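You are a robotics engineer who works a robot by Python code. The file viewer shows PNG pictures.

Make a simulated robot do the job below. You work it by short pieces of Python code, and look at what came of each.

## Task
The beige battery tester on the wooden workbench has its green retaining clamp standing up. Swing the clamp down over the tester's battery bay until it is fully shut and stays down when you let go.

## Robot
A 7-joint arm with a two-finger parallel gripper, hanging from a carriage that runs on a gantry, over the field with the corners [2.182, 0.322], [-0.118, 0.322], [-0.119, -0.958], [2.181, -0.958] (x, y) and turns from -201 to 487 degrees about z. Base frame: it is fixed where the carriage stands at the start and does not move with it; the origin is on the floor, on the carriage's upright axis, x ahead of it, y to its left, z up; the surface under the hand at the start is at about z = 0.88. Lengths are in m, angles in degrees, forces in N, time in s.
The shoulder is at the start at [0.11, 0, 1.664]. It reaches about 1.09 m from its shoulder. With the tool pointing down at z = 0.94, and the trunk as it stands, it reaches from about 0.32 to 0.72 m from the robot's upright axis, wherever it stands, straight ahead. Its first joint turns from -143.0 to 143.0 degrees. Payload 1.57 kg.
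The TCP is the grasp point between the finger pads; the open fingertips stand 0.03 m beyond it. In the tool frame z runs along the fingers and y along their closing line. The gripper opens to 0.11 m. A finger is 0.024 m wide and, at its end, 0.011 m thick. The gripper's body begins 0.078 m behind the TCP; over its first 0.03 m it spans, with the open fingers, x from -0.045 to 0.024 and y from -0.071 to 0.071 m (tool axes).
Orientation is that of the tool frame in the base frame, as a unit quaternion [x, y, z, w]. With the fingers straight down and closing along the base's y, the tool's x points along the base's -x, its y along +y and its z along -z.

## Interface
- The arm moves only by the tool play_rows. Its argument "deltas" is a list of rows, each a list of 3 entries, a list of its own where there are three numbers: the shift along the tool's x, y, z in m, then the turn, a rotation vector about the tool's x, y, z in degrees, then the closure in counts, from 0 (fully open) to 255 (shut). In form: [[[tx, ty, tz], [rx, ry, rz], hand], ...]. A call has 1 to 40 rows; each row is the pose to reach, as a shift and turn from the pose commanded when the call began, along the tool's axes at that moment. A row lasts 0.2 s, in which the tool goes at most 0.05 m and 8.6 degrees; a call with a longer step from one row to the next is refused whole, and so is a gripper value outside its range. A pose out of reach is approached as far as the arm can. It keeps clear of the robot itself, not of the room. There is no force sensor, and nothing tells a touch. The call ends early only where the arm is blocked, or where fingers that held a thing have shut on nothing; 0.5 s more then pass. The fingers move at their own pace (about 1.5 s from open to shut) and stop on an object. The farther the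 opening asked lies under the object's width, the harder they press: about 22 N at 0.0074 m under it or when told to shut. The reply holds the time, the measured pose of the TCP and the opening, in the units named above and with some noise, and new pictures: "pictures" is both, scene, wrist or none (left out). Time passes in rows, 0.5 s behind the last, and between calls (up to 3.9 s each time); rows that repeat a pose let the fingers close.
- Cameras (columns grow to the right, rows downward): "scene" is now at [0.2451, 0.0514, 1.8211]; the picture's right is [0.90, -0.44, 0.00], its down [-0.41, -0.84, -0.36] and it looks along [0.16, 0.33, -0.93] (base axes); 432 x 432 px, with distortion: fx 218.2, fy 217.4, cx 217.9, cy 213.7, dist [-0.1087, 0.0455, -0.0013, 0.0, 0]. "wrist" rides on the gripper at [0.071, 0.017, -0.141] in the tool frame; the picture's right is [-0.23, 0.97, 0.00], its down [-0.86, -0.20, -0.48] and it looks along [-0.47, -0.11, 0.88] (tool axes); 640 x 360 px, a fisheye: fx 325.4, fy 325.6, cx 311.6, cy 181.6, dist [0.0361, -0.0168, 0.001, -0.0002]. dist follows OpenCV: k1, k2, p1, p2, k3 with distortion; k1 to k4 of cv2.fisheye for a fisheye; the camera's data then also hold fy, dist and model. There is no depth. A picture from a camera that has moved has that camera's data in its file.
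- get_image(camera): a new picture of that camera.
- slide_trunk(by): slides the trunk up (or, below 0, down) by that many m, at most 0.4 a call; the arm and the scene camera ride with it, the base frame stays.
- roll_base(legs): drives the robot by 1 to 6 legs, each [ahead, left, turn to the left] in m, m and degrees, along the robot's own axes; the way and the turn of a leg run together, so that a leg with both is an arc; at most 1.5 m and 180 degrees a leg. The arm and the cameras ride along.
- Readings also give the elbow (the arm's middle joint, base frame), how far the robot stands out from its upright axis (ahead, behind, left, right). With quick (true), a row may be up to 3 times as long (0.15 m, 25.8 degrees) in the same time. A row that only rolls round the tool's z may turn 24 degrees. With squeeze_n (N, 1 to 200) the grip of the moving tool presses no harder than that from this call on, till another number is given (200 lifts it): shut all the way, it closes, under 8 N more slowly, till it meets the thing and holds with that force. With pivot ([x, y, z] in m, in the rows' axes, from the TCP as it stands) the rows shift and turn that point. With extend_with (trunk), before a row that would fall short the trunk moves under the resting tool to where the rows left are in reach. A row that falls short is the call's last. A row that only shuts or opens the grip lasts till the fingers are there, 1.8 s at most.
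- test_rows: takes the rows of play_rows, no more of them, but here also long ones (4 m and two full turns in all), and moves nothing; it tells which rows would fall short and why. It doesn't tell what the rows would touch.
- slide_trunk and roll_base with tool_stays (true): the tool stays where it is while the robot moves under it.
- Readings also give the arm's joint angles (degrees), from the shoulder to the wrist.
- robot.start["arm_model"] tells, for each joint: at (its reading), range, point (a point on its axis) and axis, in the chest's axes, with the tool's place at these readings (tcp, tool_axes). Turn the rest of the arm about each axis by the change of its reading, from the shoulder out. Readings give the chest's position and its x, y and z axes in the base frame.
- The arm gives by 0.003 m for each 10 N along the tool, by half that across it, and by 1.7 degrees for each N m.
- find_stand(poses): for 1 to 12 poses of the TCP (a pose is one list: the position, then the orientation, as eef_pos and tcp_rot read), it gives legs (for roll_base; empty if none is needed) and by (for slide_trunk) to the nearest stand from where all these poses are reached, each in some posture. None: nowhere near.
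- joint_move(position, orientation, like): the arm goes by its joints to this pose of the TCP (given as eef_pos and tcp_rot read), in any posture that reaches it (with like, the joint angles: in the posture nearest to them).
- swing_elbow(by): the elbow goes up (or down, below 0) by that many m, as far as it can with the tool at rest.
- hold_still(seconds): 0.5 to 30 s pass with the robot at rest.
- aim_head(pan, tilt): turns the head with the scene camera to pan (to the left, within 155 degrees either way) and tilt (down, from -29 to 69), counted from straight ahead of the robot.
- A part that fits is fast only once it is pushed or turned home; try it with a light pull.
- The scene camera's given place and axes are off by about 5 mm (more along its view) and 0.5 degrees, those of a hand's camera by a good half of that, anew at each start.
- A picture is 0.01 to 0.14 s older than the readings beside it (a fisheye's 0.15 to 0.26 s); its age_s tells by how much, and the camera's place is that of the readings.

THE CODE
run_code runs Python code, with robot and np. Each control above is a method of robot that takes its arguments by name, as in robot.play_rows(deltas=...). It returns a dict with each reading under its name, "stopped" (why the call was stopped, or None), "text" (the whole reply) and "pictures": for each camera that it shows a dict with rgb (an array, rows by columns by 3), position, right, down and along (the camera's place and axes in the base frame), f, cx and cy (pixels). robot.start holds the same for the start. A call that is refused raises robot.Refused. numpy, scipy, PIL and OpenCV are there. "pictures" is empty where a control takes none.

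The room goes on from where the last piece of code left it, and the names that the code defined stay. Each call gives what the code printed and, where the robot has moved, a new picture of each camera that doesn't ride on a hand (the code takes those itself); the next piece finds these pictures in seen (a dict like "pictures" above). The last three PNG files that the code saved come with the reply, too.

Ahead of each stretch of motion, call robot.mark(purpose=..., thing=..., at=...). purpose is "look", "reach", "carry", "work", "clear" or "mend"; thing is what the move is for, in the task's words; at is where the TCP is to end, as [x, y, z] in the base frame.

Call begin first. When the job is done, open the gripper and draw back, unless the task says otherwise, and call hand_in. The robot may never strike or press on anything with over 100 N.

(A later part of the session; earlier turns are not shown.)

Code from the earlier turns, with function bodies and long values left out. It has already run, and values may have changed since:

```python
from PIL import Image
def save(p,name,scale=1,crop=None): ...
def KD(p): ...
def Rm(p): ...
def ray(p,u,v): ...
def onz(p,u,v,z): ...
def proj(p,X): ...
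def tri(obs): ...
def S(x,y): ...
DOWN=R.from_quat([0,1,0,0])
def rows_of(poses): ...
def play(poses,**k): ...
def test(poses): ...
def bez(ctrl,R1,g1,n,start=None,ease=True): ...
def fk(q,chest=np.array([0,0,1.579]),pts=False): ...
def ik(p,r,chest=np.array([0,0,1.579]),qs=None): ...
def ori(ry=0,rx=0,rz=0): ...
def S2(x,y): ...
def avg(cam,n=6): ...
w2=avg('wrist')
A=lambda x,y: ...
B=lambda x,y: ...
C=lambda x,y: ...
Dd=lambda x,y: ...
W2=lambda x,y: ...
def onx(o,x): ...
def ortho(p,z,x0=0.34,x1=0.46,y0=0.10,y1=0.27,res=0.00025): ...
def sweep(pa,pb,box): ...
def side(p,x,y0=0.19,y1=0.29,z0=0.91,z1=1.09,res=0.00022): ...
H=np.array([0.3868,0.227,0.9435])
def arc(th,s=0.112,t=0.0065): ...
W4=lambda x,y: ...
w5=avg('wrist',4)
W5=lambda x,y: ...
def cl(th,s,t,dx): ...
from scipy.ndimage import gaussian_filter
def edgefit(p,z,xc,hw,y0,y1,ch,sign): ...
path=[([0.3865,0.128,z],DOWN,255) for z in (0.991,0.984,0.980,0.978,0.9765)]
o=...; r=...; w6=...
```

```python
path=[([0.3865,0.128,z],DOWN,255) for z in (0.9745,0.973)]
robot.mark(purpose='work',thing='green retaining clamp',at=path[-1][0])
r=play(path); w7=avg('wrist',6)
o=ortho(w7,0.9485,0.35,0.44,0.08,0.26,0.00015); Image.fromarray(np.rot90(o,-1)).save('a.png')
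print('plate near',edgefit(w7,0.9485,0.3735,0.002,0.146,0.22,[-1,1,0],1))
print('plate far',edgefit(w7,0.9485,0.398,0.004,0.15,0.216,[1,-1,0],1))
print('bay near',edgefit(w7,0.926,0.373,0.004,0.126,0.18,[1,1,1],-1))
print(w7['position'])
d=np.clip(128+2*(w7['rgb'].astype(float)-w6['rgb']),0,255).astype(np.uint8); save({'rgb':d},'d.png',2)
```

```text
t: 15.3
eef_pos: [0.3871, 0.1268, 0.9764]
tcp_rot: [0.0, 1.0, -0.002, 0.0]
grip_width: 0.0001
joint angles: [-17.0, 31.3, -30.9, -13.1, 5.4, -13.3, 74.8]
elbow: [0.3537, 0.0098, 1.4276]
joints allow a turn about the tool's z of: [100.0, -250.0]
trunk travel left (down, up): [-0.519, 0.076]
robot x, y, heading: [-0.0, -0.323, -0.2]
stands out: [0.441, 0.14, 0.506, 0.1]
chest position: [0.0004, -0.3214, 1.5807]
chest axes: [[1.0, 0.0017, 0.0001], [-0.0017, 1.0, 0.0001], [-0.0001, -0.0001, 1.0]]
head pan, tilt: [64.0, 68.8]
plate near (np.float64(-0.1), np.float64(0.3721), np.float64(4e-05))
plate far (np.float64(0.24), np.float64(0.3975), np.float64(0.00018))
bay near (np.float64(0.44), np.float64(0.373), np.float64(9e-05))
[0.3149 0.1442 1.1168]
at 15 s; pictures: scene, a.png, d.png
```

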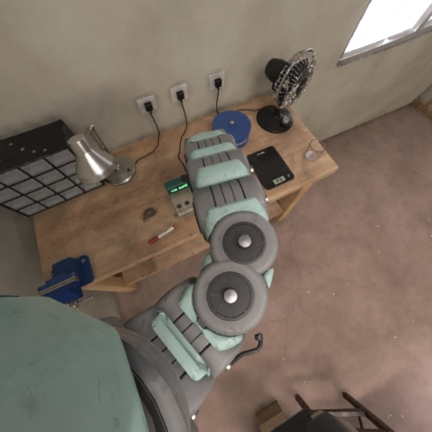

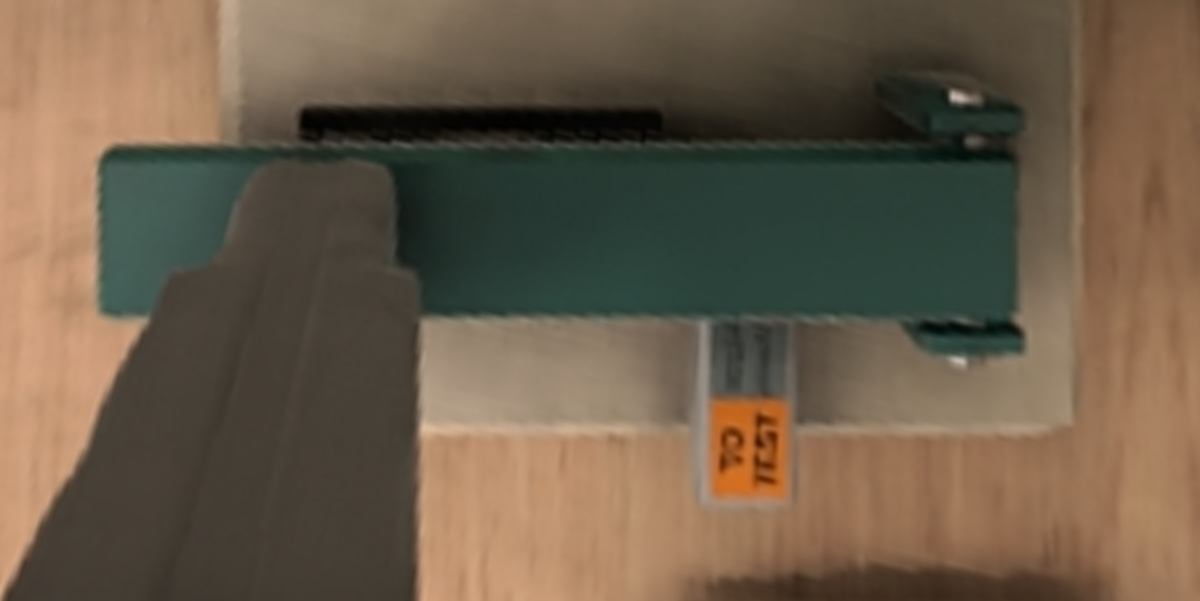

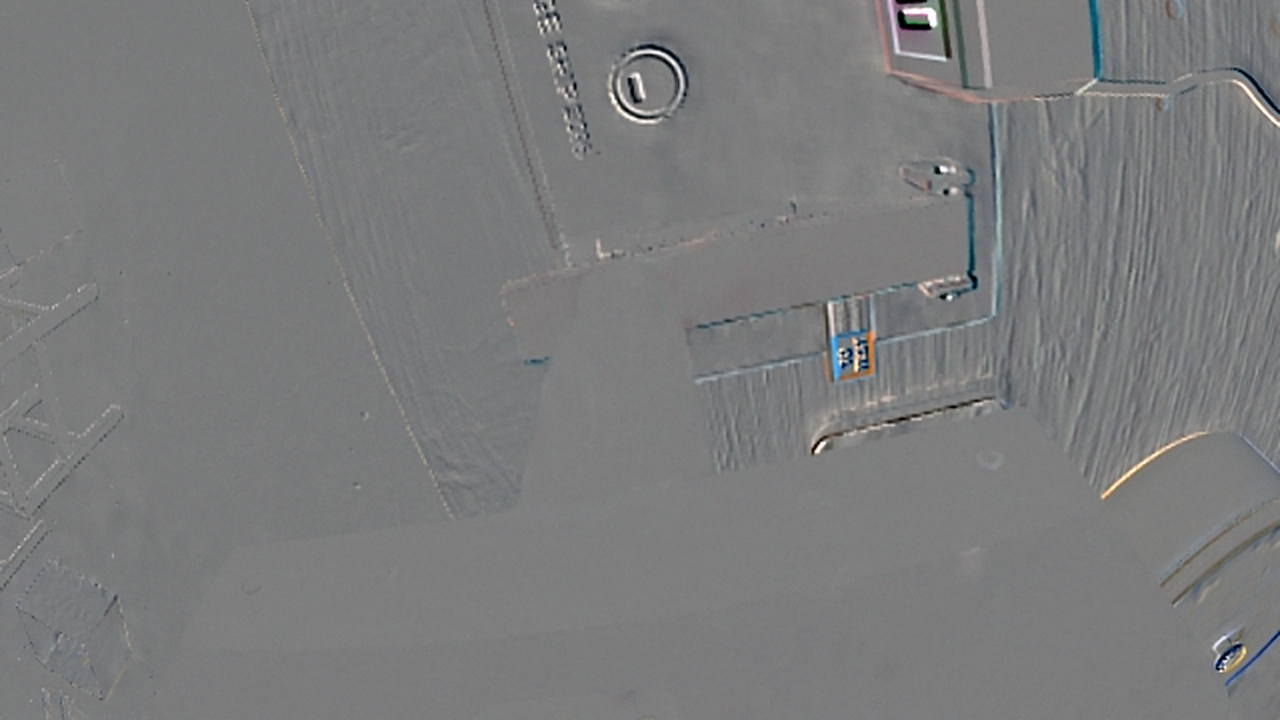

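```python
path=bez([[0.3865,0.128,1.03],[0.3865,0.21,1.09]],DOWN,255,8)
path=[(a,b,255 if i<2 else 0) for i,(a,b,_) in enumerate(path)]
r=test(path)
if r['text'].startswith('every'):
    robot.mark(purpose='clear',thing='green retaining clamp',at=path[-1][0].tolist())
    r=play(path); w8=avg('wrist',6); save(w8,'w8.png',2)
    o=ortho(w8,0.9465,0.35,0.44,0.08,0.26,0.00015); Image.fromarray(np.rot90(o,-1)).save('a.png')
    print('plate near',edgefit(w8,0.9465,0.3735,0.003,0.10,0.22,[-1,1,0],1))
    print('plate far',edgefit(w8,0.9465,0.398,0.004,0.10,0.216,[1,-1,0],1))
    print('bay near',edgefit(w8,0.926,0.373,0.004,0.126,0.18,[1,1,1],-1))
    print(robot.get_image(camera='scene')['text'])
```

```text
every row is in reach
t: 17.4
eef_pos: [0.3877, 0.2092, 1.0902]
tcp_rot: [0.0, 1.0, -0.002, 0.0]
grip_width: 0.11
joint angles: [-21.4, 33.6, -29.9, -8.5, 10.5, -20.7, 76.1]
elbow: [0.3436, 0.039, 1.4889]
joints allow a turn about the tool's z of: [100.0, -250.0]
trunk travel left (down, up): [-0.519, 0.076]
robot x, y, heading: [-0.0, -0.323, -0.2]
stands out: [0.441, 0.14, 0.601, 0.1]
chest position: [-0.0008, -0.3212, 1.5805]
chest axes: [[1.0, 0.0016, 0.0], [-0.0016, 1.0, 0.0], [0.0, 0.0, 1.0]]
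head pan, tilt: [64.0, 68.8]
plate near (np.float64(0.33), np.float64(0.3739), np.float64(0.00029))
plate far (np.float64(-0.01), np.float64(0.3992), np.float64(0.00019))
bay near (np.float64(0.11), np.float64(0.3733), np.float64(0.0001))
taken
at 17 s; pictures: scene, w8.png, a.png
```

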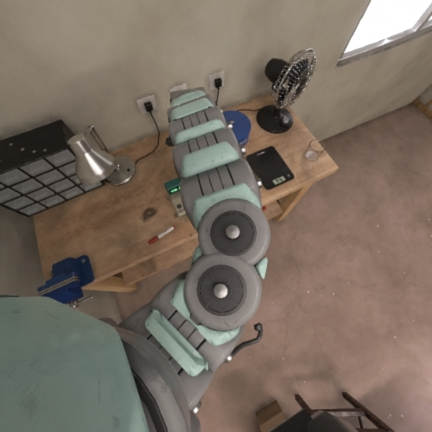

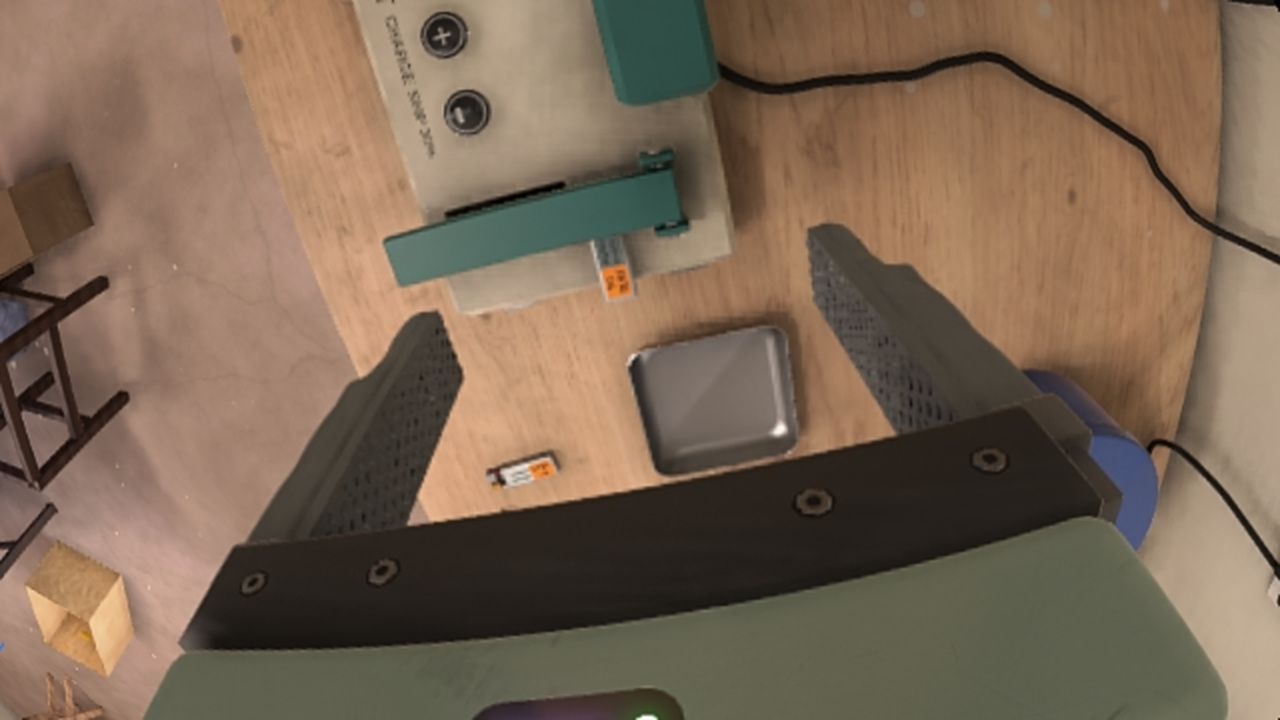

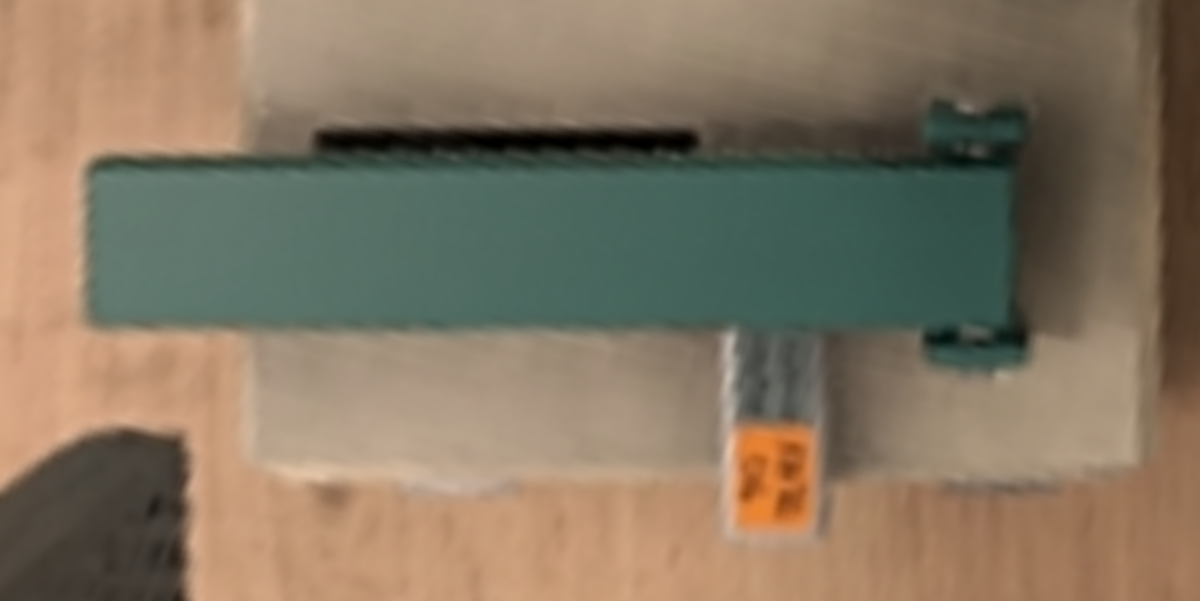

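Request:
hand_in()

```text
Handed in.
```

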